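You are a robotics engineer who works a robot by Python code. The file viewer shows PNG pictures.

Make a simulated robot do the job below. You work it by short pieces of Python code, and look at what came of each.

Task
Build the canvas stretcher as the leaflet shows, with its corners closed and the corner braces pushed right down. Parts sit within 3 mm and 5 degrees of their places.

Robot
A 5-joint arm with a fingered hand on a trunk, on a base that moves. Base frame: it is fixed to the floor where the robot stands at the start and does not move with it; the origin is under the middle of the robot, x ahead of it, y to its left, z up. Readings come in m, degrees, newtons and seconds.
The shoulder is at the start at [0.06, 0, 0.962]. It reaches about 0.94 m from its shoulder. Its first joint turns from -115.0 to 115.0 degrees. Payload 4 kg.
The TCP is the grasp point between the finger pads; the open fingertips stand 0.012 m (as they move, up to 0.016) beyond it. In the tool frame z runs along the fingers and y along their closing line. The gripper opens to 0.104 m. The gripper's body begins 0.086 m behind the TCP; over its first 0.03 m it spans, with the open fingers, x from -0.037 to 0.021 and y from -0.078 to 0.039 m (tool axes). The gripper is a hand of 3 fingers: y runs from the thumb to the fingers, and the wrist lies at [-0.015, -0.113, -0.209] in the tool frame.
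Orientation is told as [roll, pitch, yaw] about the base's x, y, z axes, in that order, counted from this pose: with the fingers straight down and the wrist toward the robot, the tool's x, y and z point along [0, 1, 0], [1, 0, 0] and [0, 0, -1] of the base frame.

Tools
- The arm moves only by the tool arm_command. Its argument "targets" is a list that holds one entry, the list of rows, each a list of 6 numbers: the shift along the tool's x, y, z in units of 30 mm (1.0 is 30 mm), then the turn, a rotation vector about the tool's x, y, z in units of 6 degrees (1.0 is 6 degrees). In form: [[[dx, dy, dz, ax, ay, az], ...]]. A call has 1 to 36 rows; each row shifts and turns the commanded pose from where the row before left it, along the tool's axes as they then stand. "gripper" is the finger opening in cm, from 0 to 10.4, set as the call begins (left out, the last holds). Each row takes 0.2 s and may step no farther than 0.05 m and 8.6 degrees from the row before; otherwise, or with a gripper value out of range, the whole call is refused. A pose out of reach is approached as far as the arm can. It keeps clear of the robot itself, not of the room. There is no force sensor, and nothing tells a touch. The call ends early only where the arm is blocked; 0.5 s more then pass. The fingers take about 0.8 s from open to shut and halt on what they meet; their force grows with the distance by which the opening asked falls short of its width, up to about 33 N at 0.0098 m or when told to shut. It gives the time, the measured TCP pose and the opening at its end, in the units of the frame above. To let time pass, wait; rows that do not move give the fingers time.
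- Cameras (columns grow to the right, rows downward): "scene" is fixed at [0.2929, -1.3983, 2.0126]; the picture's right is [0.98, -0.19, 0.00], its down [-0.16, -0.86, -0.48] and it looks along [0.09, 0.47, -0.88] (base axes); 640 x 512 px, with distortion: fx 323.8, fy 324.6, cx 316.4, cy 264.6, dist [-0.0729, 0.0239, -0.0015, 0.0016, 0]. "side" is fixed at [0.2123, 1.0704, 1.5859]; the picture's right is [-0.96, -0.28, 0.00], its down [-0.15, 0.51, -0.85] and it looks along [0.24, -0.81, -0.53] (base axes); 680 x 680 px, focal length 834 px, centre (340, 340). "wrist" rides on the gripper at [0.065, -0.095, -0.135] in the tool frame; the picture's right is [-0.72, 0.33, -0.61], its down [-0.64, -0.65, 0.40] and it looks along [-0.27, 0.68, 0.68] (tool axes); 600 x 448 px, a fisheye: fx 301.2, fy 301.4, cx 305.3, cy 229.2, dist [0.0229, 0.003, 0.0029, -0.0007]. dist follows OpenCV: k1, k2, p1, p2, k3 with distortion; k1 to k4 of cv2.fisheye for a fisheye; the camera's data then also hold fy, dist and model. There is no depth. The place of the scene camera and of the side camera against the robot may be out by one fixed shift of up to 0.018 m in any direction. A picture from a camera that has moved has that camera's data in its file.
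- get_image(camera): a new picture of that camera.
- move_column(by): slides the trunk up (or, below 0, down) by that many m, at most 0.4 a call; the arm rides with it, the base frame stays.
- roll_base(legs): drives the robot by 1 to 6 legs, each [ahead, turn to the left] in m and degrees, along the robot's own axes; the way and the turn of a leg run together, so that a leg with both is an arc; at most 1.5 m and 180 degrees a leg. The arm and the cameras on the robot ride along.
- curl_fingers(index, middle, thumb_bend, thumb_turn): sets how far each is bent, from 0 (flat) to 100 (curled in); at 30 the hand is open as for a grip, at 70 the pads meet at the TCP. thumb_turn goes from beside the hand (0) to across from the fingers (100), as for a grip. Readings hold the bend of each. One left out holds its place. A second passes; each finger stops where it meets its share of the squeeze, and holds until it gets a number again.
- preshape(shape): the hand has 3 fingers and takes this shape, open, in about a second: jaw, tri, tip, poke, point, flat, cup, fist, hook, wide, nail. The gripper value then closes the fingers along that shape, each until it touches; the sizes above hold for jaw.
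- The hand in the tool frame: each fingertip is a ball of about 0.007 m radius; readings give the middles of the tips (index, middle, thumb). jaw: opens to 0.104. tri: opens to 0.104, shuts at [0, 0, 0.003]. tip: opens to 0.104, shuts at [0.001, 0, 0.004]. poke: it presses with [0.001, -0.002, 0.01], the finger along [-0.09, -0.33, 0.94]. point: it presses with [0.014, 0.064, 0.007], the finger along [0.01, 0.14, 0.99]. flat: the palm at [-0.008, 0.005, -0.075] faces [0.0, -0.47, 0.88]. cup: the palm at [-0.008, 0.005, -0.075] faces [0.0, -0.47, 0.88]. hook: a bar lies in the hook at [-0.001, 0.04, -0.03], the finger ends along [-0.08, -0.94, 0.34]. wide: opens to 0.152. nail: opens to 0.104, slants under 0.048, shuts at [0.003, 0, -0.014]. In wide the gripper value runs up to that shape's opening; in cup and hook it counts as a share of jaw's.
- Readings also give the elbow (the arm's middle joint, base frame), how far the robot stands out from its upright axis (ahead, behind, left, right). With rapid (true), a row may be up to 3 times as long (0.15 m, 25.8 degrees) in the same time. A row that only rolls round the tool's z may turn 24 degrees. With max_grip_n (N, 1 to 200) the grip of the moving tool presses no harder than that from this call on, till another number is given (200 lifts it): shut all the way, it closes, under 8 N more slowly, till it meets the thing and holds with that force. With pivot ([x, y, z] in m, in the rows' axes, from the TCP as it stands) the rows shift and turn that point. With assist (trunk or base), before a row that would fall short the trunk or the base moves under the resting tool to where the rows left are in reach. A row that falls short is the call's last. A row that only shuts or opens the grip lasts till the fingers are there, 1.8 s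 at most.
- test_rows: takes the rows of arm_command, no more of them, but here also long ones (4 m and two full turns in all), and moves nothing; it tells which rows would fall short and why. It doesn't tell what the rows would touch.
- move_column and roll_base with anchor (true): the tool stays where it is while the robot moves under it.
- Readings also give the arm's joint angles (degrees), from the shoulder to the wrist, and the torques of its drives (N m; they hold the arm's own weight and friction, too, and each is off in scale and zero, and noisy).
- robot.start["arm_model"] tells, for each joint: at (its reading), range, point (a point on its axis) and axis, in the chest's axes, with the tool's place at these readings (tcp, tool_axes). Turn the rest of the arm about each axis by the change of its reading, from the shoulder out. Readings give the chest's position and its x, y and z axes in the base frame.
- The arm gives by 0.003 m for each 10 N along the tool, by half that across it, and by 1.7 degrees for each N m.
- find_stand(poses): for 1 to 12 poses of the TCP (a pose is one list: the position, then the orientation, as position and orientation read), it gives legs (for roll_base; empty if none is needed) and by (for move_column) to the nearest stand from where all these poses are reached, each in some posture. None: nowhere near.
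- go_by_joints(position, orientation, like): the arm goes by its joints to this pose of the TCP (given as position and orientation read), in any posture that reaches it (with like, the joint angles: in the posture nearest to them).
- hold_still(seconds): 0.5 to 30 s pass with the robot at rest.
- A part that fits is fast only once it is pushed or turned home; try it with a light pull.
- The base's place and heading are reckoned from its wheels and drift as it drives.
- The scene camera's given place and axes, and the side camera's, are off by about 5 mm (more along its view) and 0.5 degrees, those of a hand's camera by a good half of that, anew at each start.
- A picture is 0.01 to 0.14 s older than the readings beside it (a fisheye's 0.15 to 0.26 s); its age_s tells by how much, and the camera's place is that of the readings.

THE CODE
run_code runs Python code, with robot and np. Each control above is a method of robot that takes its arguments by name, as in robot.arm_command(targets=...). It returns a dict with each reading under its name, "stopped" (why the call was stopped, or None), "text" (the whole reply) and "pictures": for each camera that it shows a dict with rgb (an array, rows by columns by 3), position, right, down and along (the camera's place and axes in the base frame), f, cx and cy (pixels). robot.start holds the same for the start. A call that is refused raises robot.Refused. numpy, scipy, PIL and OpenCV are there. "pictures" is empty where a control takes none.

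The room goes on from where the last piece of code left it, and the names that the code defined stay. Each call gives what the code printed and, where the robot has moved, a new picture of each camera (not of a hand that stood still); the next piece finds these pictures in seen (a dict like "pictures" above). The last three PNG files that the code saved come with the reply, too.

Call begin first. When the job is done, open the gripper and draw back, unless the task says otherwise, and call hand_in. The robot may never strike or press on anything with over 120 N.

Request:
begin()

```text
The code runs in /workdir/runs/start0.
clock: 0.0
position: [0.2917, -0.5786, 1.0194]
orientation: [-0.5, 0.0, -69.0]
gripper_width: 0.1037
shape: jaw
bend: [30.0, 30.0, 30.0, 97.0]
fingertips: [[0.0061, 0.0578, 0.0031], [-0.0109, 0.0585, 0.0037], [0.0002, -0.0584, 0.0021]]
joint angles: [69.5, 20.8, 0.0, 81.2, 0.0, 41.0, -0.6]
joint torques: [-0.98, -23.06, 2.94, -7.7, -0.11, -0.76, -0.09]
elbow: [0.1137, -0.1438, 1.2658]
trunk travel left (down, up): [-0.475, 0.515]
robot x, y, heading: [-0.0017, 0.0003, 0.1]
stands out: [0.331, 0.286, 0.326, 0.657]
chest position: [-0.0004, 0.0016, 0.9626]
chest axes: [[1.0, 0.0, 0.0], [0.0, 1.0, 0.0001], [0.0, -0.0001, 1.0]]
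at 0 s; pictures: scene, wrist, side
```

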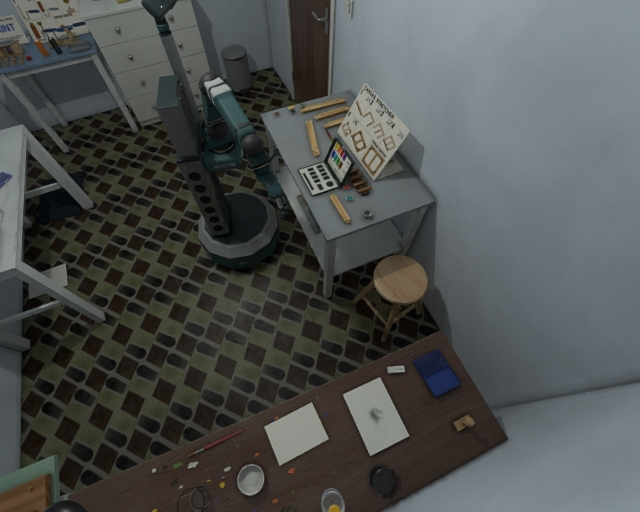

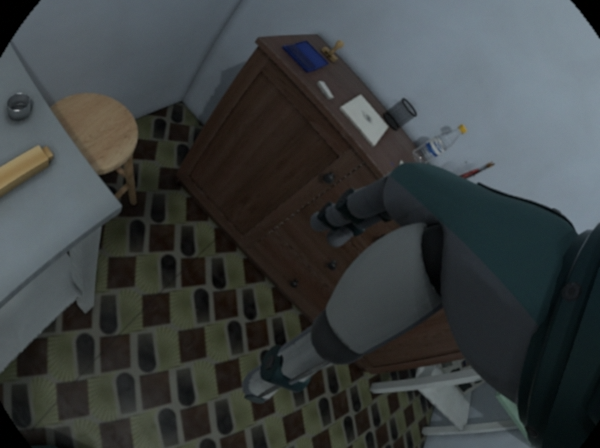

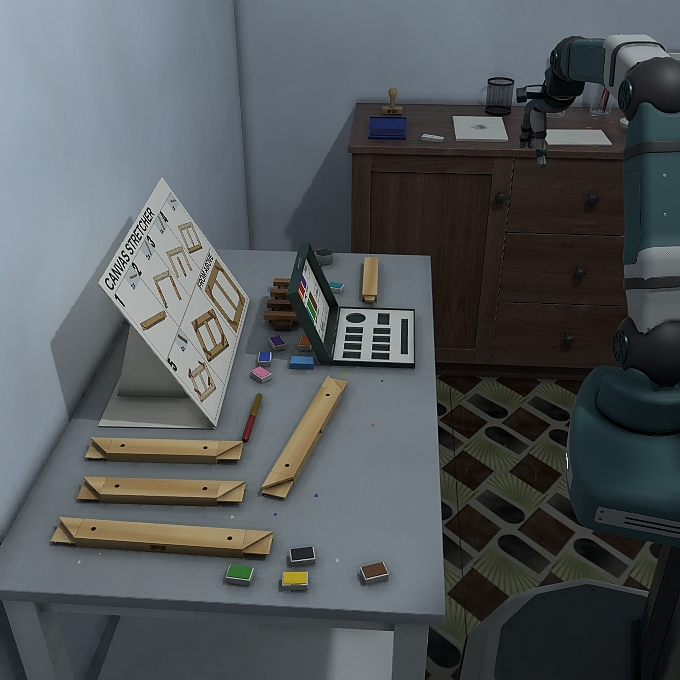

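```python
import numpy as np, cv2
from PIL import Image
s=robot.start
for k,v in s.items():
    if k not in('pictures','text'): print(k,v)
for c,p in s['pictures'].items():
    print(c,{k:v for k,v in p.items() if k!='rgb'},p['rgb'].shape)
def crop(p,box,sc,name):
    im=Image.fromarray(p['rgb'] if isinstance(p,dict) else p).crop(box)
    im=im.resize((int(im.width*sc),int(im.height*sc)),Image.LANCZOS); im.save(name)
P=s['pictures']
crop(P['side'],(80,160,280,440),4,'a.png')
crop(P['side'],(20,360,420,620),3,'b.png')
crop(P['scene'],(250,70,450,260),5,'c.png')
```

```text
stopped None
clock 0.0
position [0.2917, -0.5786, 1.0194]
orientation [-0.5, 0.0, -69.0]
gripper_width 0.1037
shape jaw
bend [30.0, 30.0, 30.0, 97.0]
fingertips [[0.0061, 0.0578, 0.0031], [-0.0109, 0.0585, 0.0037], [0.0002, -0.0584, 0.0021]]
joint angles [69.5, 20.8, 0.0, 81.2, 0.0, 41.0, -0.6]
joint torques [-0.98, -23.06, 2.94, -7.7, -0.11, -0.76, -0.09]
elbow [0.1137, -0.1438, 1.2658]
trunk travel left (down, up) [-0.475, 0.515]
robot x, y, heading [-0.0017, 0.0003, 0.1]
stands out [0.331, 0.286, 0.326, 0.657]
chest position [-0.0004, 0.0016, 0.9626]
chest axes [[1.0, 0.0, 0.0], [0.0, 1.0, 0.0001], [0.0, -0.0001, 1.0]]
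arm_model {'at': [69.54, 20.79, 0.0, 81.21, 0.0, 40.99, -0.64], 'range': [[-112.0, 112.0], [-18.0, 155.0], [0.0, 0.0], [2.0, 147.0], [0.0, 0.0], [-115.0, 115.0], [-172.0, 172.0]], 'point': [[0.06, 0.0001, -0.0999], [0.06, 0.0001, 0.0001], [0.0726, -0.0338, 0.0952], [0.1143, -0.1455, 0.3041], [0.1559, -0.2568, 0.317], [0.2383, -0.4778, 0.2669], [0.253, -0.5173, 0.211]], 'axis': [[0.0, -0.0001, -1.0], [0.9369, 0.3496, 0.0], [0.0, 0.0, 0.0], [0.9369, 0.3496, 0.0], [0.0, 0.0, 0.0], [0.9369, 0.3496, 0.0], [0.2104, -0.564, -0.7985]], 'slides': [False, False, False, False, False, False, False], 'tcp': [0.2917, -0.5789, 0.0576], 'tool_axes': [[0.9337, 0.3579, -0.0067], [0.3579, -0.9337, 0.0002], [-0.0062, -0.0026, -1.0]]}
scene {'position': array([ 0.2929, -1.3983,  2.0126]), 'right': array([ 0.9822, -0.188 ,  0.    ]), 'down': array([-0.1649, -0.8611, -0.4809]), 'along': array([ 0.0904,  0.4723, -0.8768]), 'f': 323.8, 'cx': 316.4, 'cy': 264.6, 'fy': 324.6, 'dist': array([-0.0729,  0.0239, -0.0015,  0.0016,  0.    ]), 'model': 'radial', 'age_s': 0.081} (512, 640, 3)
wrist {'position': array([ 0.3209, -0.4676,  1.1555]), 'right': array([-0.5507, -0.5604,  0.6186]), 'down': array([-0.8346,  0.3791, -0.3996]), 'along': array([-0.0104, -0.7364, -0.6765]), 'f': 301.2, 'cx': 305.3, 'cy': 229.2, 'fy': 301.4, 'dist': array([ 0.0229,  0.003 ,  0.0029, -0.0007]), 'model': 'fisheye', 'age_s': 0.259} (448, 600, 3)
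side {'position': array([0.2123, 1.0704, 1.5859]), 'right': array([-0.9591, -0.2831,  0.    ]), 'down': array([-0.1506,  0.5103, -0.8467]), 'along': array([ 0.2397, -0.8121, -0.532 ]), 'f': 833.9, 'cx': 340.0, 'cy': 340.0, 'age_s': 0.076} (680, 680, 3)
at 0 s; pictures: a.png, b.png, c.png
```

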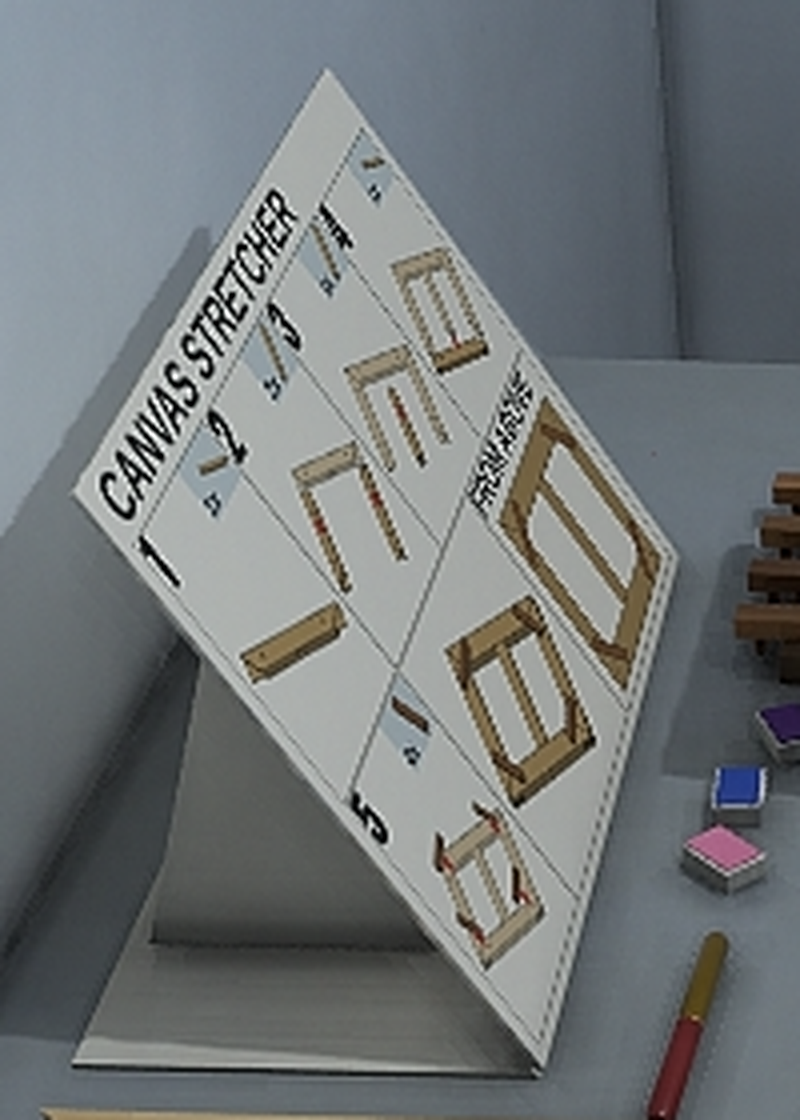

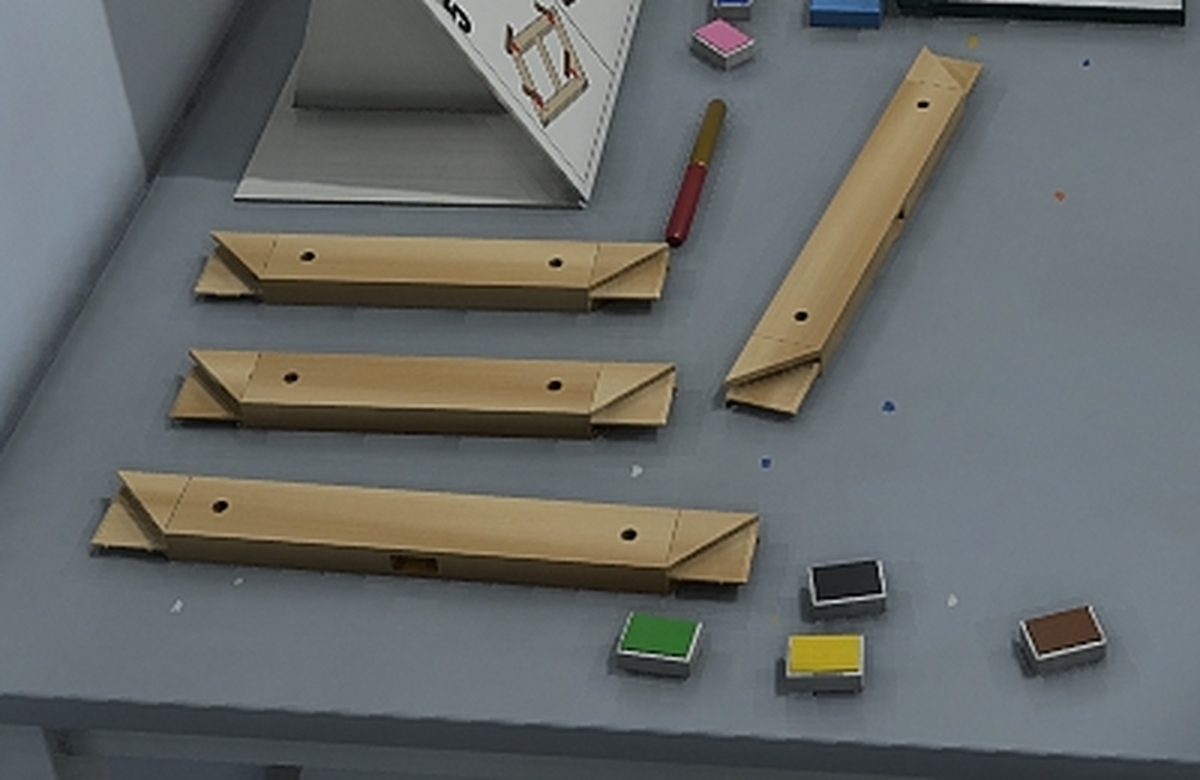

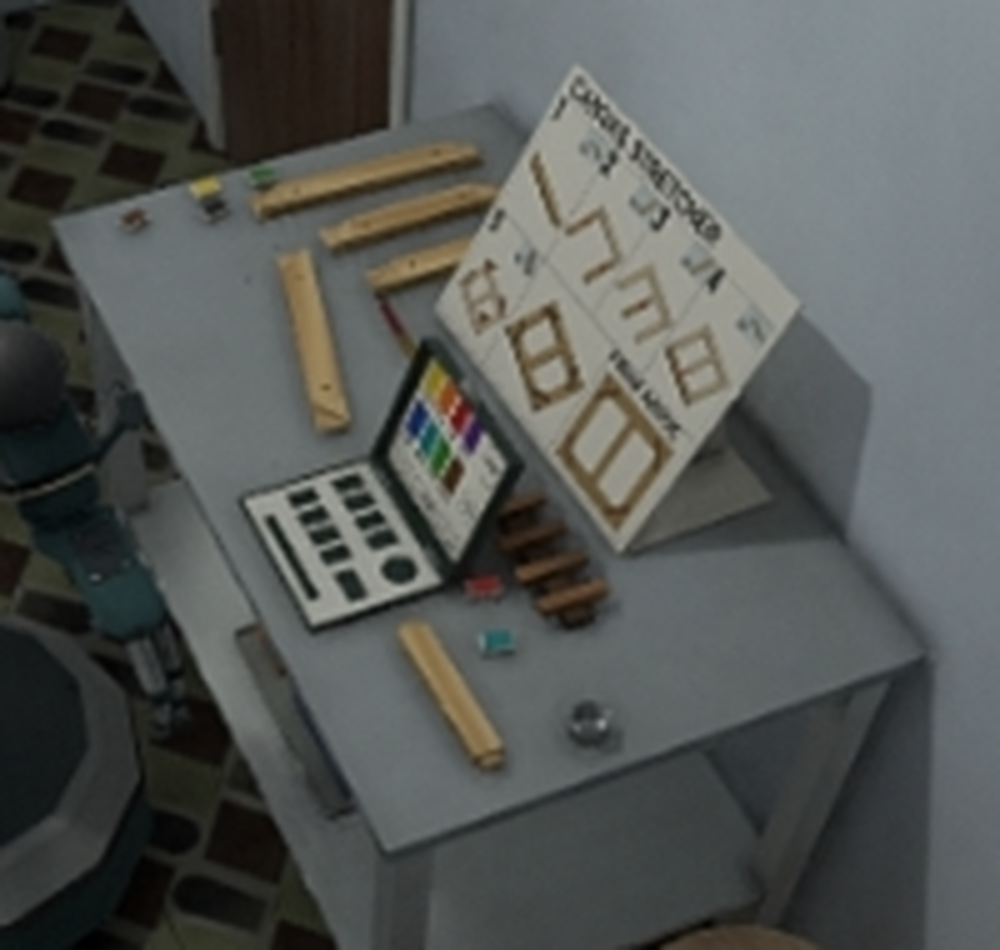

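```python
from scipy.spatial.transform import Rotation as Rot
from scipy.optimize import least_squares
np.set_printoptions(precision=4,suppress=True,linewidth=150)
def camR(p):
    R=np.array([p['right'],p['down'],p['along']]).T
    u,_,vt=np.linalg.svd(R); return u@vt
def Kof(p): return np.array([[p['f'],0,p['cx']],[0,p.get('fy',p['f']),p['cy']],[0,0,1.]])
def ray(p,uv):
    uv=np.array(uv,float).reshape(-1,1,2); K=Kof(p); m=p.get('model')
    if m=='fisheye':
        x=(uv[:,0,0]-K[0,2])/K[0,0]; y=(uv[:,0,1]-K[1,2])/K[1,1]
        rd=np.hypot(x,y); th=rd.copy(); k=p['dist']
        for i in range(10):
            t2=th*th
            th=th-(th*(1+k[0]*t2+k[1]*t2**2+k[2]*t2**3+k[3]*t2**4)-rd)/(1+3*k[0]*t2+5*k[1]*t2**2+7*k[2]*t2**3+9*k[3]*t2**4)
        s_=np.sin(th)/np.maximum(rd,1e-9)
        d=np.c_[x*s_,y*s_,np.cos(th)]
    else:
        n=cv2.undistortPoints(uv,K,np.array(p['dist'],float) if m else None).reshape(-1,2)
        d=np.c_[n,np.ones(len(n))]; d/=np.linalg.norm(d,axis=1)[:,None]
    return d@camR(p).T
def proj(p,X):
    X=np.array(X,float).reshape(-1,3); c=(X-p['position'])@camR(p); K=Kof(p); m=p.get('model')
    if m=='fisheye':
        r=np.hypot(c[:,0],c[:,1]); th=np.arctan2(r,c[:,2]); k=p['dist']; t2=th*th
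        rd=th*(1+k[0]*t2+k[1]*t2**2+k[2]*t2**3+k[3]*t2**4); s_=rd/np.maximum(r,1e-12)
        return np.c_[c[:,0]*s_*K[0,0]+K[0,2],c[:,1]*s_*K[1,1]+K[1,2]]
    return cv2.projectPoints(c,np.zeros(3),np.zeros(3),K,np.array(p['dist'],float) if m else None)[0].reshape(-1,2)
def onz(p,uv,z):
    d=ray(p,uv); t=(z-p['position'][2])/d[:,2]; return p['position']+d*t[:,None]
def tri(obs):
    A=np.zeros((3,3));b=np.zeros(3);L=[]
    for p,uv in obs:
        d=ray(p,uv)[0];M=np.eye(3)-np.outer(d,d);A+=M;b+=M@p['position'];L.append((M,p['position']))
    X=np.linalg.solve(A,b); return X,[round(float(np.linalg.norm(M@(X-o))),4) for M,o in L]
S0=P['side'];C0=P['scene']
def c(u,v): return (250+u/5-0.4,70+v/5-0.4)
for nm,a,b in [('tbl front left',(444,614),c(52,220)),('tbl front right',(431,256),c(388,852)),('leaf top L',(99,283),c(577,64)),('leaf top R',(162,177),c(802,303)),('leaf bot L',(215,428),c(436,308)),('leaf bot R',(250,299),c(622,552)),('yellow',(295,578),c(205,187)),('lid top',(288,291),c(428,341)),('lidtop2',(307,244),c(523,468))]:
    print(nm,tri([(S0,a),(C0,b)]))
```

```text
tbl front left (array([0.2831, 0.3716, 0.7529]), [0.0018, 0.0018])
tbl front right (array([ 0.4948, -0.6011,  0.7513]), [0.0017, 0.0017])
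leaf top L (array([0.8462, 0.1514, 1.0168]), [0.0008, 0.0008])
leaf top R (array([ 0.9501, -0.252 ,  1.0179]), [0.0022, 0.0022])
leaf bot L (array([0.7023, 0.1167, 0.7581]), [0.0003, 0.0003])
leaf bot R (array([ 0.8063, -0.2907,  0.7594]), [0.0025, 0.0025])
yellow (array([0.4737, 0.3801, 0.7655]), [0.002, 0.002])
lid top (array([ 0.6436, -0.0984,  0.9001]), [0.0062, 0.0062])
lidtop2 (array([ 0.684 , -0.2932,  0.8981]), [0.0041, 0.0041])
at 0 s; pictures: none, as the robot has not moved
```

```python
def rect(p,o,ex,ey,w,h,res):
    # image: columns along ex, rows along ey from origin o
    u,v=np.meshgrid(np.arange(int(w/res))*res,np.arange(int(h/res))*res)
    X=np.array(o)+u[...,None]*np.array(ex)+v[...,None]*np.array(ey)
    uv=proj(p,X.reshape(-1,3)).reshape(u.shape+(2,)).astype(np.float32)
    return cv2.remap(p['rgb'],uv[...,0],uv[...,1],cv2.INTER_CUBIC)
def top(p,x0,x1,y0,y1,z,res,name=None,grid=0.05):
    # up = +x, left = +y
    im=rect(p,[x1,y1,z],[0,-1,0],[-1,0,0],y1-y0,x1-x0,res).copy()
    if grid:
        ov=im.copy()
        for x in np.arange(np.ceil(x0/grid)*grid,x1,grid):
            r=int(round((x1-x)/res)); cv2.line(ov,(0,r),(im.shape[1],r),(0,255,255),1); cv2.putText(im,'%.2f'%x,(2,r-2),0,0.4,(255,255,0),1)
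        for y in np.arange(np.ceil(y0/grid)*grid,y1,grid):
            r=int(round((y1-y)/res)); cv2.line(ov,(r,0),(r,im.shape[0]),(0,255,255),1); cv2.putText(im,'%.2f'%y,(r+2,12),0,0.4,(255,255,0),1)
        im=cv2.addWeighted(im,0.75,ov,0.25,0)
    if name: Image.fromarray(im).save(name)
    return im
top(S0,0.25,1.1,-0.65,0.55,0.765,0.001,'a.png')
top(C0,0.25,1.1,-0.65,0.55,0.765,0.001,'b.png')
o=np.array([0.8462,0.1514,1.0168]);ex=np.array([0.9501,-0.252,1.0179])-o;ey=np.array([0.7023,0.1167,0.7581])-o
Image.fromarray(rect(S0,o,ex/np.linalg.norm(ex),ey/np.linalg.norm(ey),0.42,0.3,0.00035)).save('c.png')
```

```text
at 0 s; pictures: a.png, b.png, c.png
```

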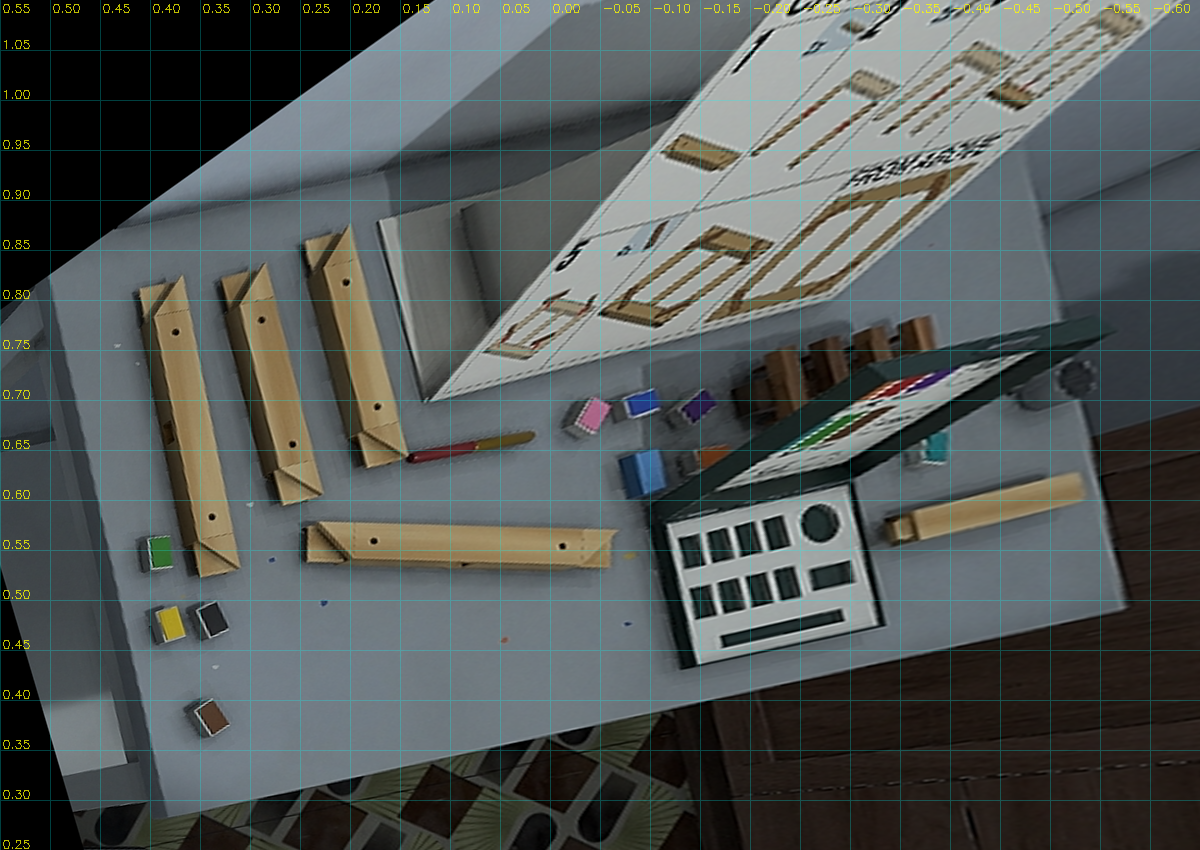

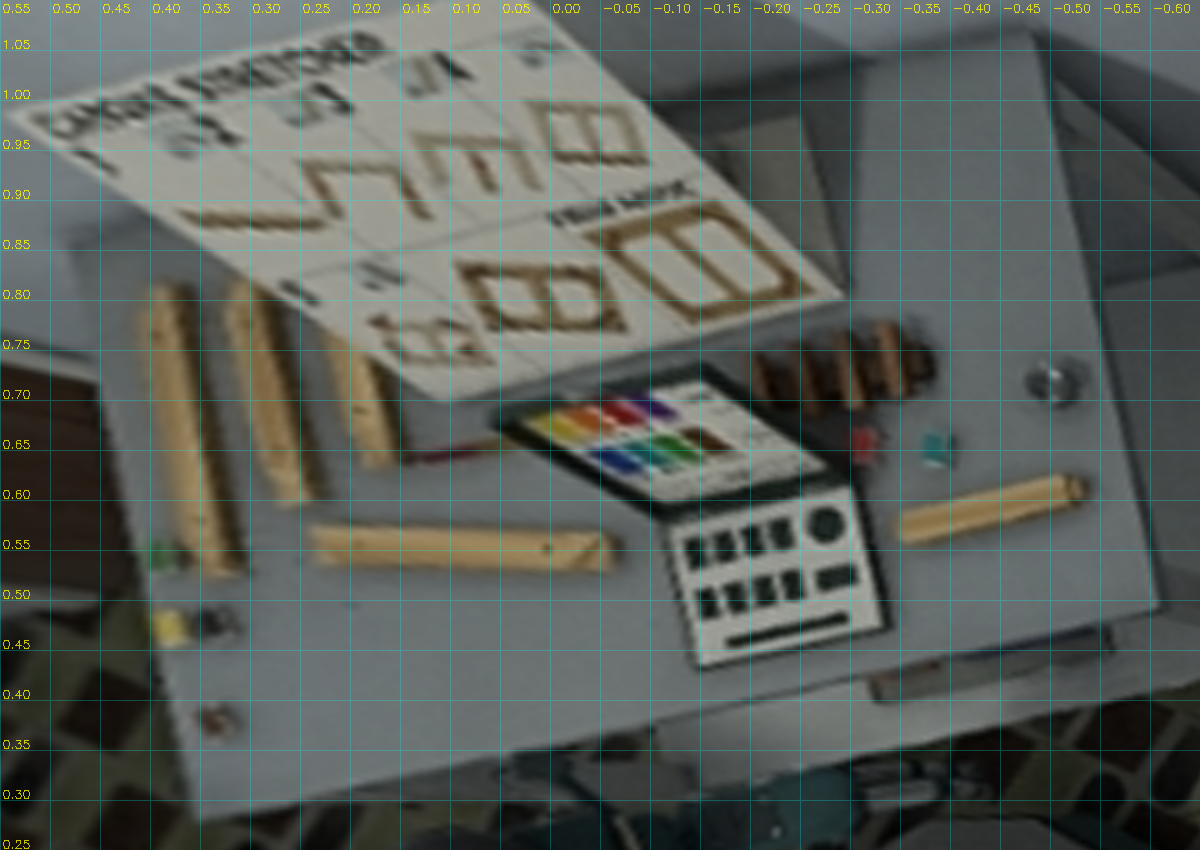

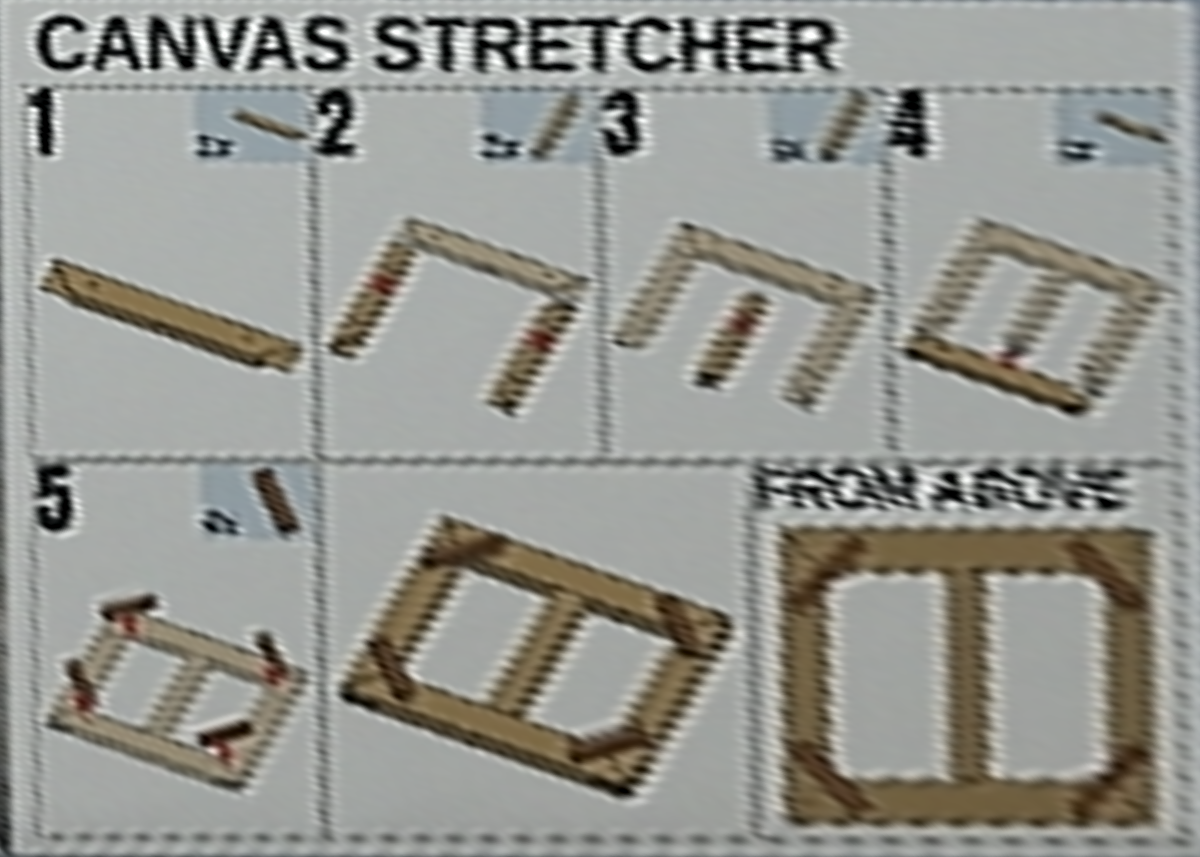

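```python
AM=s['arm_model']; JI=[0,1,3,5,6]
Q0=np.array(AM['at'])[JI]; PT=np.array(AM['point'])[JI]; AX=np.array(AM['axis'])[JI]; AX/=np.linalg.norm(AX,axis=1)[:,None]
RNG=np.array(AM['range'])[JI]
def orth(R):
    u,_,vt=np.linalg.svd(R); return u@vt
R0=orth(np.array(AM['tool_axes']).T); T0=np.array(AM['tcp'])
RB=np.array([[0,1,0],[1,0,0],[0,0,-1.]]).T
def o2R(o): return Rot.from_euler('xyz',o,degrees=True).as_matrix()@RB
def R2o(R): return Rot.from_matrix(R@RB.T).as_euler('xyz',degrees=True)
def rv(v): return cv2.Rodrigues(np.array(v,float))[0]
def Rz(a): return rv([0,0,np.radians(a)])
def fkc(q,pts=False):
    R=np.eye(3);t=np.zeros(3);L=[]
    for i in range(5):
        L.append(R@PT[i]+t)
        Ri=rv(AX[i]*np.radians(q[i]-Q0[i])); t=t+R@(PT[i]-Ri@PT[i]); R=R@Ri
    if pts: return R@T0+t,R@R0,L
    return R@T0+t,R@R0
print(o2R(s['orientation']),R0)
for q in ([0,0,0,0,0],[0,20,80,43,0],[0,40,90,50,0],[0,40,90,87,180]):
    p,R,L=fkc(q,True); print(q,p,R2o(R),np.array(L))
TA=12.3
TR=Rz(TA); TO=np.array([0.2831,0.3716,0])
def t2w(p): return np.array(p)@TR.T+TO
def w2t(p): return (np.array(p)-TO)@TR
def topt(p,x0,x1,y0,y1,z,res,name=None,grid=0.05):
    im=rect(p,t2w([x1,y1,z]),-TR[:,1],-TR[:,0],y1-y0,x1-x0,res).copy()
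    if grid:
        ov=im.copy()
        for x in np.arange(np.ceil(x0/grid)*grid,x1,grid):
            r=int(round((x1-x)/res)); cv2.line(ov,(0,r),(im.shape[1],r),(0,255,255),1); cv2.putText(im,'%.2f'%x,(2,r-2),0,0.4,(255,255,0),1)
        for y in np.arange(np.ceil(y0/grid)*grid,y1,grid):
            r=int(round((y1-y)/res)); cv2.line(ov,(r,0),(r,im.shape[0]),(0,255,255),1); cv2.putText(im,'%.2f'%y,(r+2,12),0,0.4,(255,255,0),1)
        im=cv2.addWeighted(im,0.8,ov,0.2,0)
    if name: Image.fromarray(im).save(name)
    return im
topt(S0,-0.05,0.65,-1.05,0.1,0.765,0.001,'a.png')
topt(C0,-1.5,1.0,-1.8,1.8,0.0,0.003,'b.png',grid=0.2)
crop(S0,(225,425,305,570),8,'c.png')
print(w2t([0,0,0]))
```

```text
[[ 0.9335  0.3584 -0.0081]
 [ 0.3584 -0.9336 -0.0031]
 [-0.0087  0.     -1.    ]] [[ 0.9337  0.3579 -0.0062]
 [ 0.3579 -0.9338 -0.0026]
 [-0.0067  0.0002 -1.    ]]
[0, 0, 0, 0, 0] [0.0954 0.0152 0.9295] [-179.9956  -37.0019 -179.9982] [[ 0.06    0.0001 -0.0999]
 [ 0.06    0.0001  0.0001]
 [ 0.0974  0.0001  0.3395]
 [ 0.0601  0.0001  0.6941]
 [ 0.0601  0.0001  0.7641]]
[0, 20, 80, 43, 0] [0.6805 0.0152 0.0721] [-0.0029  0.0019  0.0014] [[ 0.06    0.0001 -0.0999]
 [ 0.06    0.0001  0.0001]
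 [ 0.2112  0.0001  0.3062]
 [ 0.567   0.0001  0.2814]
 [ 0.6091  0.0001  0.2255]]
[0, 40, 90, 50, 0] [ 0.5672  0.0152 -0.1988] [-0.0049 37.0019 -0.0017] [[ 0.06    0.0001 -0.0999]
 [ 0.06    0.0001  0.0001]
 [ 0.3068  0.0001  0.236 ]
 [ 0.6025  0.0001  0.0366]
 [ 0.6025  0.0001 -0.0334]]
[0, 40, 90, 87, 180] [ 0.489  -0.0151 -0.1726] [   0.0092   -0.0056 -179.9951] [[ 0.06    0.0001 -0.0999]
 [ 0.06    0.0001  0.0001]
 [ 0.3068  0.0001  0.236 ]
 [ 0.6025  0.0001  0.0366]
 [ 0.5604  0.0001 -0.0193]]
[-0.3558 -0.3028  0.    ]
at 0 s; pictures: a.png, b.png, c.png
```

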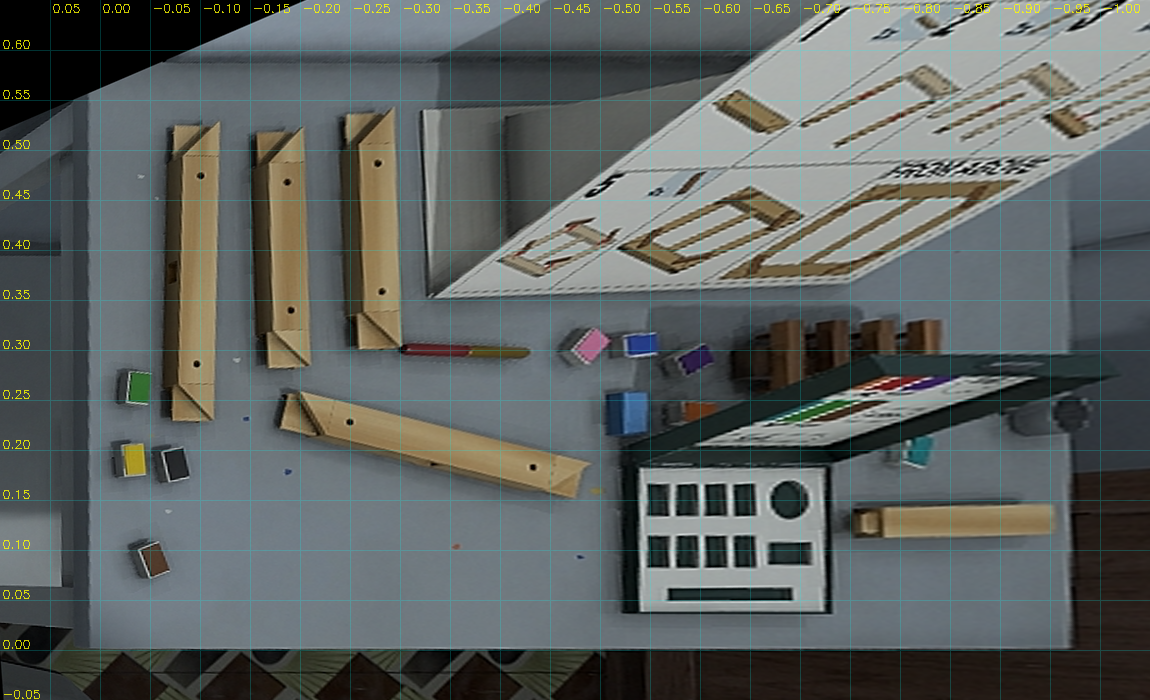

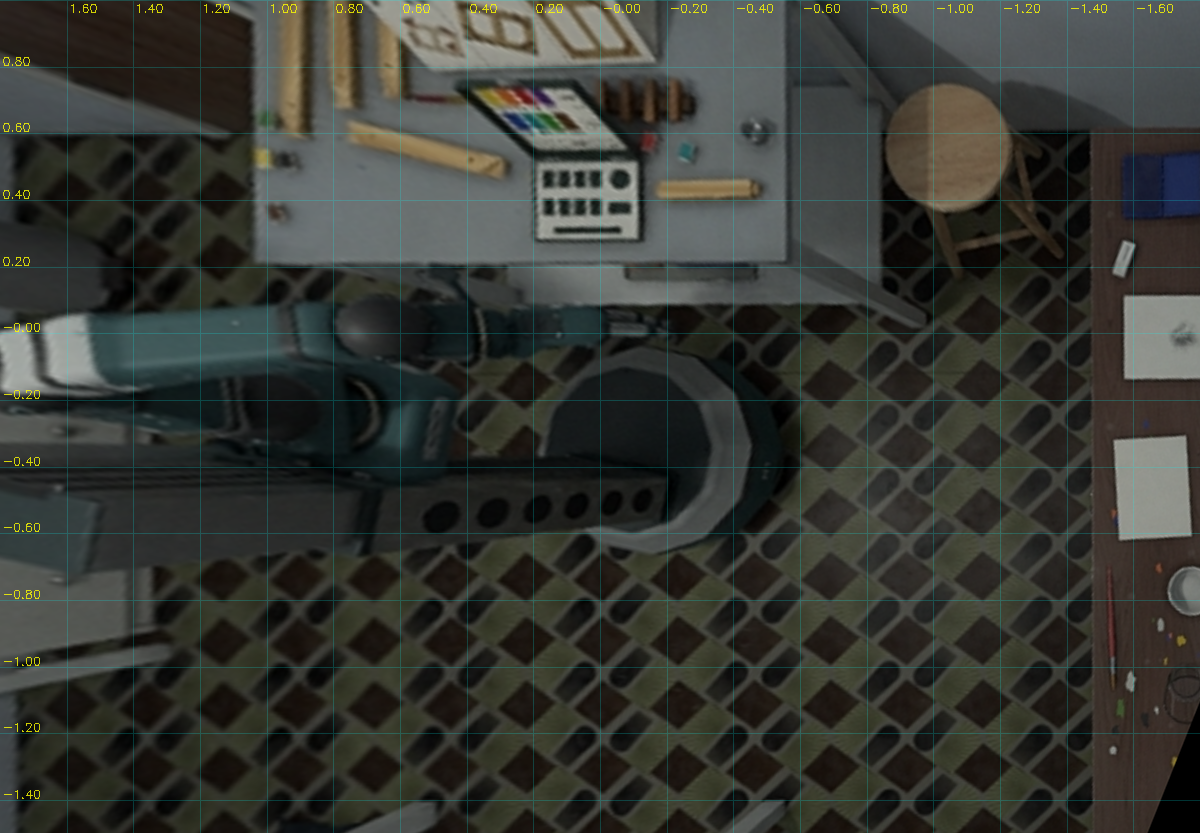

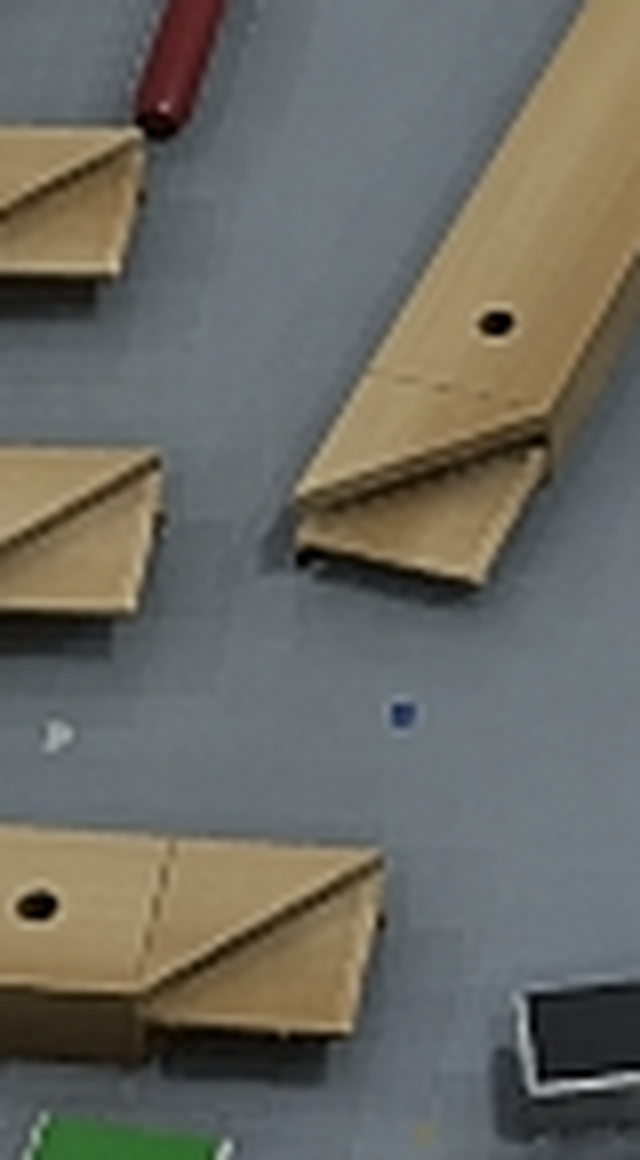

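```python
ST=dict(s); LOG=[]
def upd(r):
    global ST
    if 'position' in r:
        ST={k:v for k,v in r.items() if k!='pictures'}
        LOG.append(ST)
    return r
def chest(st=None):
    st=st or ST
    h=st['robot x, y, heading'][2]
    return np.array(st['chest position']),orth(np.array(st['chest axes']).T)
def qnow(): return np.array(ST['joint angles'])[JI]
def pose(st=None):
    st=st or ST
    return np.array(st['position']),o2R(st['orientation'])
def fk(q,ch=None):
    cp,cR=ch or chest(); p,R=fkc(q); return cp+cR@p,cR@R
def ik(pos,con,q0=None,ch=None,tp=(0,0,0)):
    # con(R)-> 2+ residuals ; tp: tool point that goes to pos
    q0=qnow() if q0 is None else np.array(q0,float); ch=ch or chest()
    def f(q):
        p,R=fk(q,ch); return np.r_[(p+R@np.array(tp)-pos)*10,con(R)]
    r=least_squares(f,np.clip(q0,RNG[:,0]+.5,RNG[:,1]-.5),bounds=(RNG[:,0]+.4,RNG[:,1]-.4),xtol=1e-10,ftol=1e-12,x_scale=50)
    return r.x,np.abs(r.fun).max()
def down_con(dt=(0,0,1)):
    dt=np.array(dt,float);dt/=np.linalg.norm(dt)
    return lambda R: R@dt-np.array([0,0,-1.])
def rows_from(p,R,poses):
    rows=[]
    for p2,R2 in poses:
        rows.append(list(np.r_[R.T@(p2-p)/0.03,Rot.from_matrix(R.T@R2).as_rotvec(degrees=True)/6])); p,R=p2,R2
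    return rows
def brief():
    print('t',ST['clock'],'pos',ST['position'],'ori',ST['orientation'],'w',ST['gripper_width'],'q',qnow(),'tq',np.array(ST['joint torques'])[JI],'chest',ST['chest position'],'base',ST['robot x, y, heading'],'stop',ST.get('stopped'))
def qpath(qa,qb,step=0.035,ang=6):
    n=1
    while True:
        ps=[fk(qa+(qb-qa)*i/n) for i in range(n+1)]
        ok=all(np.linalg.norm(ps[i+1][0]-ps[i][0])<=step and np.degrees(Rot.from_matrix(ps[i][1].T@ps[i+1][1]).magnitude())<=ang for i in range(n))
        if ok: return ps
        n+=1
p,R=fk(qnow()); print(p,R2o(R),ST['position'],ST['orientation'])
qt=qnow().copy(); qt[0]=-10; qt[4]=0
ps=qpath(qnow(),qt); p,R=pose()
rows=rows_from(p,R,ps[1:]); print(len(rows))
print(robot.test_rows(targets=[rows])['text'])
r=upd(robot.arm_command(targets=[rows])); print(r['text']); print(r['pictures'].keys()); print(ps[-1][0],R2o(ps[-1][1]))
p,R=fk(qnow()); print(p,R2o(R))
```

```text
[ 0.2917 -0.5772  1.0201] [ -0.3582   0.0034 -69.0194] [0.2917, -0.5786, 1.0194] [-0.5, 0.0, -69.0]
25
every row is in reach
fingertips at the last pose, as now bent (base frame): [[0.728, 0.14, 1.018], [0.732, 0.124, 1.017], [0.614, 0.114, 1.019]]
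clock: 5.7
position: [0.6743, 0.1259, 1.0198]
orientation: [0.0, 0.0, 10.2]
gripper_width: 0.1037
shape: jaw
bend: [30.0, 30.0, 30.0, 97.0]
fingertips: [[0.0061, 0.0578, 0.0031], [-0.0109, 0.0585, 0.0037], [0.0002, -0.0584, 0.0021]]
joint angles: [-10.1, 21.3, 0.0, 80.3, 0.0, 41.4, 0.1]
joint torques: [-1.56, -23.75, 3.03, -7.5, -0.09, -0.9, -0.06]
elbow: [0.2158, 0.0284, 1.2688]
joints allow a turn about the tool's z of: [0.0, 0.0]
trunk travel left (down, up): [-0.475, 0.515]
robot x, y, heading: [-0.0017, 0.0003, 0.1]
stands out: [0.752, 0.286, 0.326, 0.326]
chest position: [-0.0004, 0.002, 0.9626]
chest axes: [[1.0, 0.0, 0.0], [0.0, 1.0, -0.0003], [0.0, 0.0003, 1.0]]
dict_keys([])
[0.6711 0.1249 1.0202] [ 0.0028  0.0019 10.0014]
[0.6738 0.1269 1.0213] [ 0.0404  0.0059 10.0216]
at 6 s; pictures: scene, wrist, side
```

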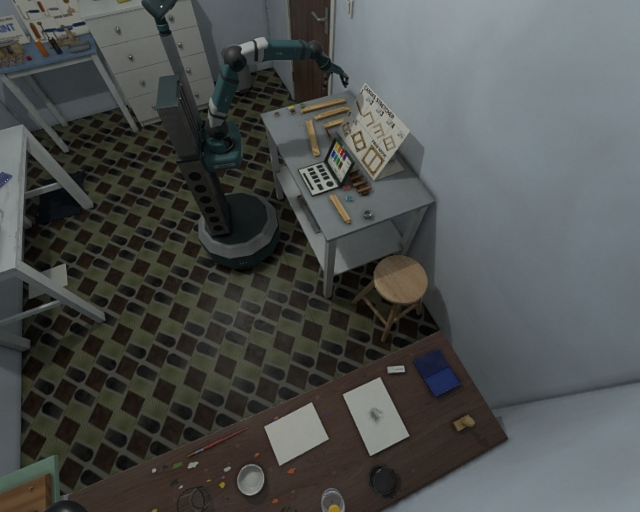

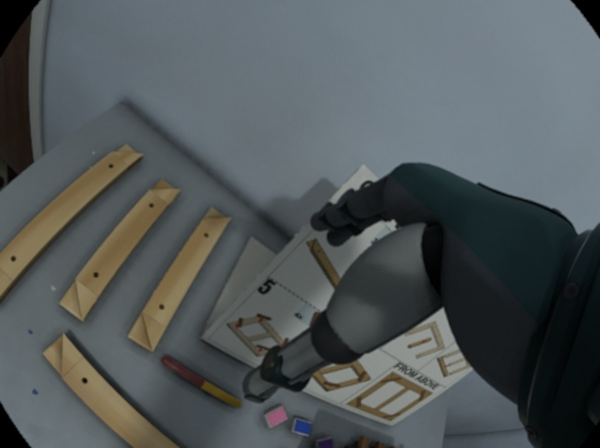

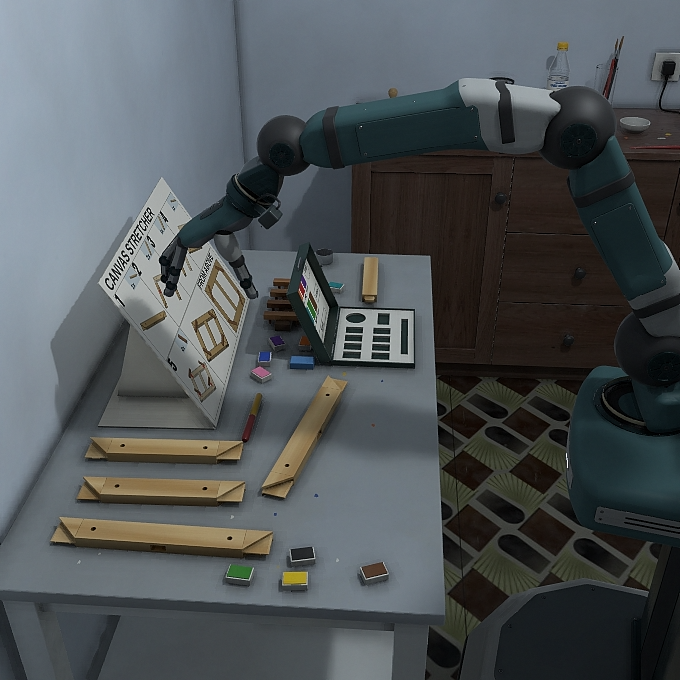

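```python
W=seen['wrist']; p,R=pose()
CT=R.T@(W['position']-p); CR=R.T@camR(W); print(CT,CR)
W0=s['pictures']['wrist']; p0,R0_=pose(s); print(R0_.T@(W0['position']-p0),R0_.T@camR(W0))
WI={k:W[k] for k in('f','fy','cx','cy','dist','model')}
def wcam(p,R):
    Rc=R@CR; return dict(WI,position=p+R@CT,right=Rc[:,0],down=Rc[:,1],along=Rc[:,2])
def look(cpos,target,px=(200,200),q0=None):
    d=ray(dict(WI,right=[1,0,0],down=[0,1,0],along=[0,0,1]),px)[0]; dt=CR@d
    w=np.array(target)-np.array(cpos); w/=np.linalg.norm(w)
    q,e=ik(np.array(cpos),lambda R:R@dt-w,q0=q0,tp=CT); return q,e
def goq(qt,step=0.035,ang=6,**kw):
    ps=qpath(qnow(),np.array(qt,float),step,ang)[1:]
    while ps:
        p,R=pose(); rows=rows_from(p,R,ps[:36]); last=ps[:36][-1]; ps=ps[36:]
        r=upd(robot.arm_command(targets=[rows],**kw))
        if r['stopped']: print('STOPPED',r['stopped']); break
    p,R=pose(); print('err',p-last[0],Rot.from_matrix(R@last[1].T).as_rotvec(degrees=True))
    return r
def snap(cam='wrist'):
    r=robot.get_image(camera=cam); return r['pictures'][cam]
q,e=look([0.58,-0.13,1.10],[0.826,-0.07,0.89],(200,190)); p,R=fk(q); print(q,e,p,R2o(R))
print([np.round(x[0],3) for x in qpath(qnow(),q)])
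```

```text
[ 0.064  -0.0931 -0.1364] [[-0.72   -0.6389 -0.271 ]
 [ 0.3245 -0.6551  0.6823]
 [-0.6135  0.4033  0.679 ]]
[ 0.0658 -0.0932 -0.1367] [[-0.7203 -0.6398 -0.2678]
 [ 0.3258 -0.653   0.6837]
 [-0.6123  0.4053  0.6789]]
[   6.2778   21.2706   88.7196   17.7336 -127.6949] 0.30138561443264583 [ 0.7474 -0.111   1.0428] [-72.4816  49.0017  68.0538]
[array([0.674, 0.127, 1.021]), array([0.677, 0.114, 1.019]), array([0.681, 0.102, 1.018]), array([0.685, 0.089, 1.016]), array([0.689, 0.076, 1.015]), array([0.693, 0.063, 1.015]), array([0.698, 0.05 , 1.014]), array([0.702, 0.037, 1.014]), array([0.706, 0.024, 1.015]), array([0.71 , 0.011, 1.016]), array([ 0.714, -0.001,  1.017]), array([ 0.718, -0.013,  1.018]), array([ 0.722, -0.026,  1.02 ]), array([ 0.726, -0.037,  1.022]), array([ 0.73 , -0.049,  1.025]), array([ 0.733, -0.06 ,  1.027]), array([ 0.737, -0.071,  1.03 ]), array([ 0.74 , -0.082,  1.033]), array([ 0.743, -0.092,  1.036]), array([ 0.745, -0.102,  1.04 ]), array([ 0.747, -0.111,  1.043])]
at 6 s; pictures: none, as the robot has not moved
```

```python
LEAF=np.array([[0.8462,0.1514,1.0168],[0.9501,-0.252,1.0179],[0.8063,-0.2907,0.7594],[0.7023,0.1167,0.7581]])
def pitchdir(a): return (0,-np.sin(np.radians(a)),np.cos(np.radians(a)))
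q,e=ik([0.68,-0.25,0.99],down_con(pitchdir(12))); p,R=fk(q); print(q,e,p,R2o(R)); print(proj(wcam(p,R),LEAF))
goq(q); brief()
W=snap()
o=LEAF[0];ex=LEAF[1]-o;ey=LEAF[3]-o;ex/=np.linalg.norm(ex);ey/=np.linalg.norm(ey)
Image.fromarray(rect(W,o,ex,ey,0.42,0.3,0.00035)).save('a.png')
```

```text
[23.4081 23.4672 86.8445 20.6955  0.0238] 6.6733175375688174e-12 [ 0.68 -0.25  0.99] [ -0.     -12.     -23.4221]
[[ -64.1278  -78.8018]
 [ 290.6991   74.3211]
 [ 200.3007  283.7287]
 [-124.5461  236.2347]]
err [-0.0016  0.0001  0.0016] [0.0397 0.0918 0.0221]
t 8.5 pos [0.6784, -0.2499, 0.9916] ori [0.0, -11.9, -23.4] w 0.1037 q [23.4 23.  87.  21.1  0.1] tq [ -0.84 -23.97  -7.65  -1.03  -0.07] chest [-0.0004, 0.0017, 0.9626] base [-0.0017, 0.0003, 0.1] stop None
at 8 s; pictures: scene, wrist, side, a.png
```

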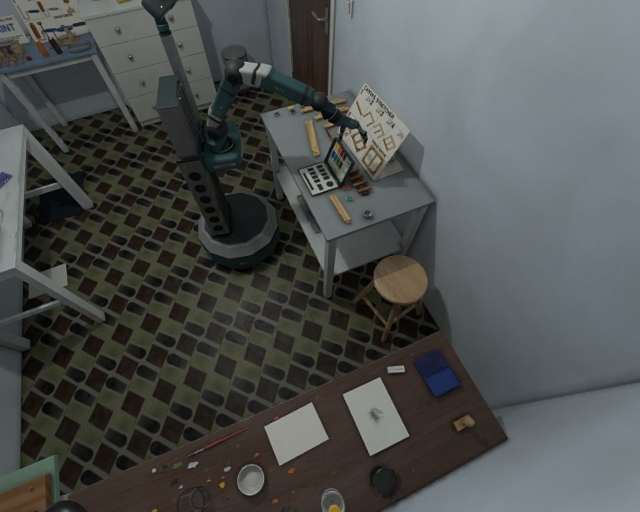

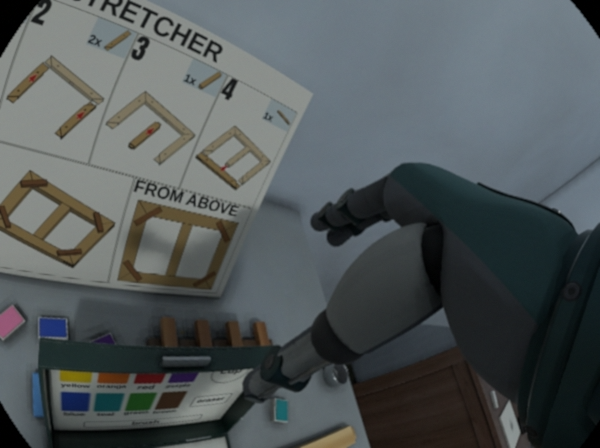

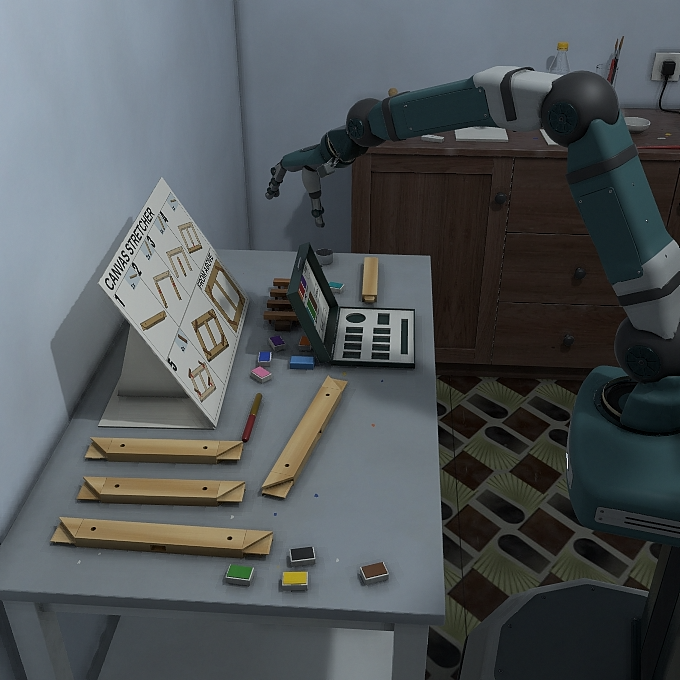

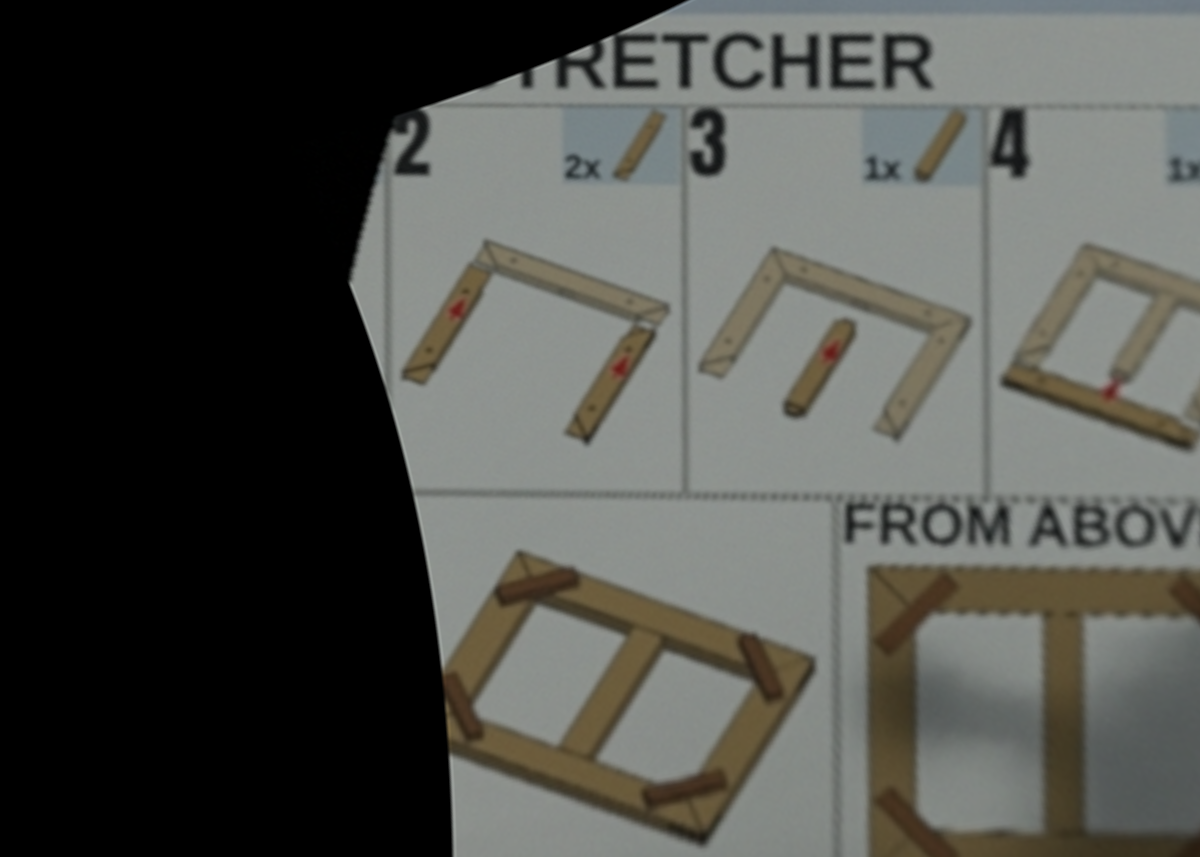

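```python
VIEWS=[]
def view(tag=''):
    robot.hold_still(seconds=0.5)
    r=robot.get_image(camera='wrist'); w=dict(r['pictures']['wrist']); w['st']=dict(ST); w['tag']=tag; VIEWS.append(w); return w
def up(w,name,sc=2,box=None,gain=1.5):
    im=np.clip(w['rgb'].astype(float)*gain,0,255).astype(np.uint8)
    crop(im,box or (0,0,im.shape[1],im.shape[0]),sc,name)
W['st']=dict(ST);W['tag']='leaf1';VIEWS.append(W)
q,e=ik([0.68,-0.10,0.99],down_con(pitchdir(12))); goq(q); W=view('leaf2')
Image.fromarray(rect(W,o,ex,ey,0.42,0.32,0.00035)).save('a.png')
q,e=ik([0.66,-0.40,0.99],down_con(pitchdir(-12))); goq(q)
q,e=ik([0.70,-0.42,0.92],down_con(pitchdir(-15))); goq(q); W=view('rack'); up(W,'b.png'); brief()
```

```text
err [-0.0017 -0.0026 -0.0006] [-0.0378 -0.1964 -0.4049]
err [0.0018 0.0009 0.0014] [-0.058   0.0193  0.2403]
err [-0.0018  0.0001 -0.0005] [ 0.0862  0.0582 -0.1028]
t 14.5 pos [0.6937, -0.4169, 0.9181] ori [1.5, 7.6, -37.1] w 0.1034 q [34.7 65.  19.7 65.9  3. ] tq [ -0.85 -33.61  -7.37  -0.78  -0.02] chest [-0.0005, -0.0005, 0.9619] base [-0.0017, 0.0003, 0.1] stop None
at 15 s; pictures: scene, wrist, side, a.png, b.png
```

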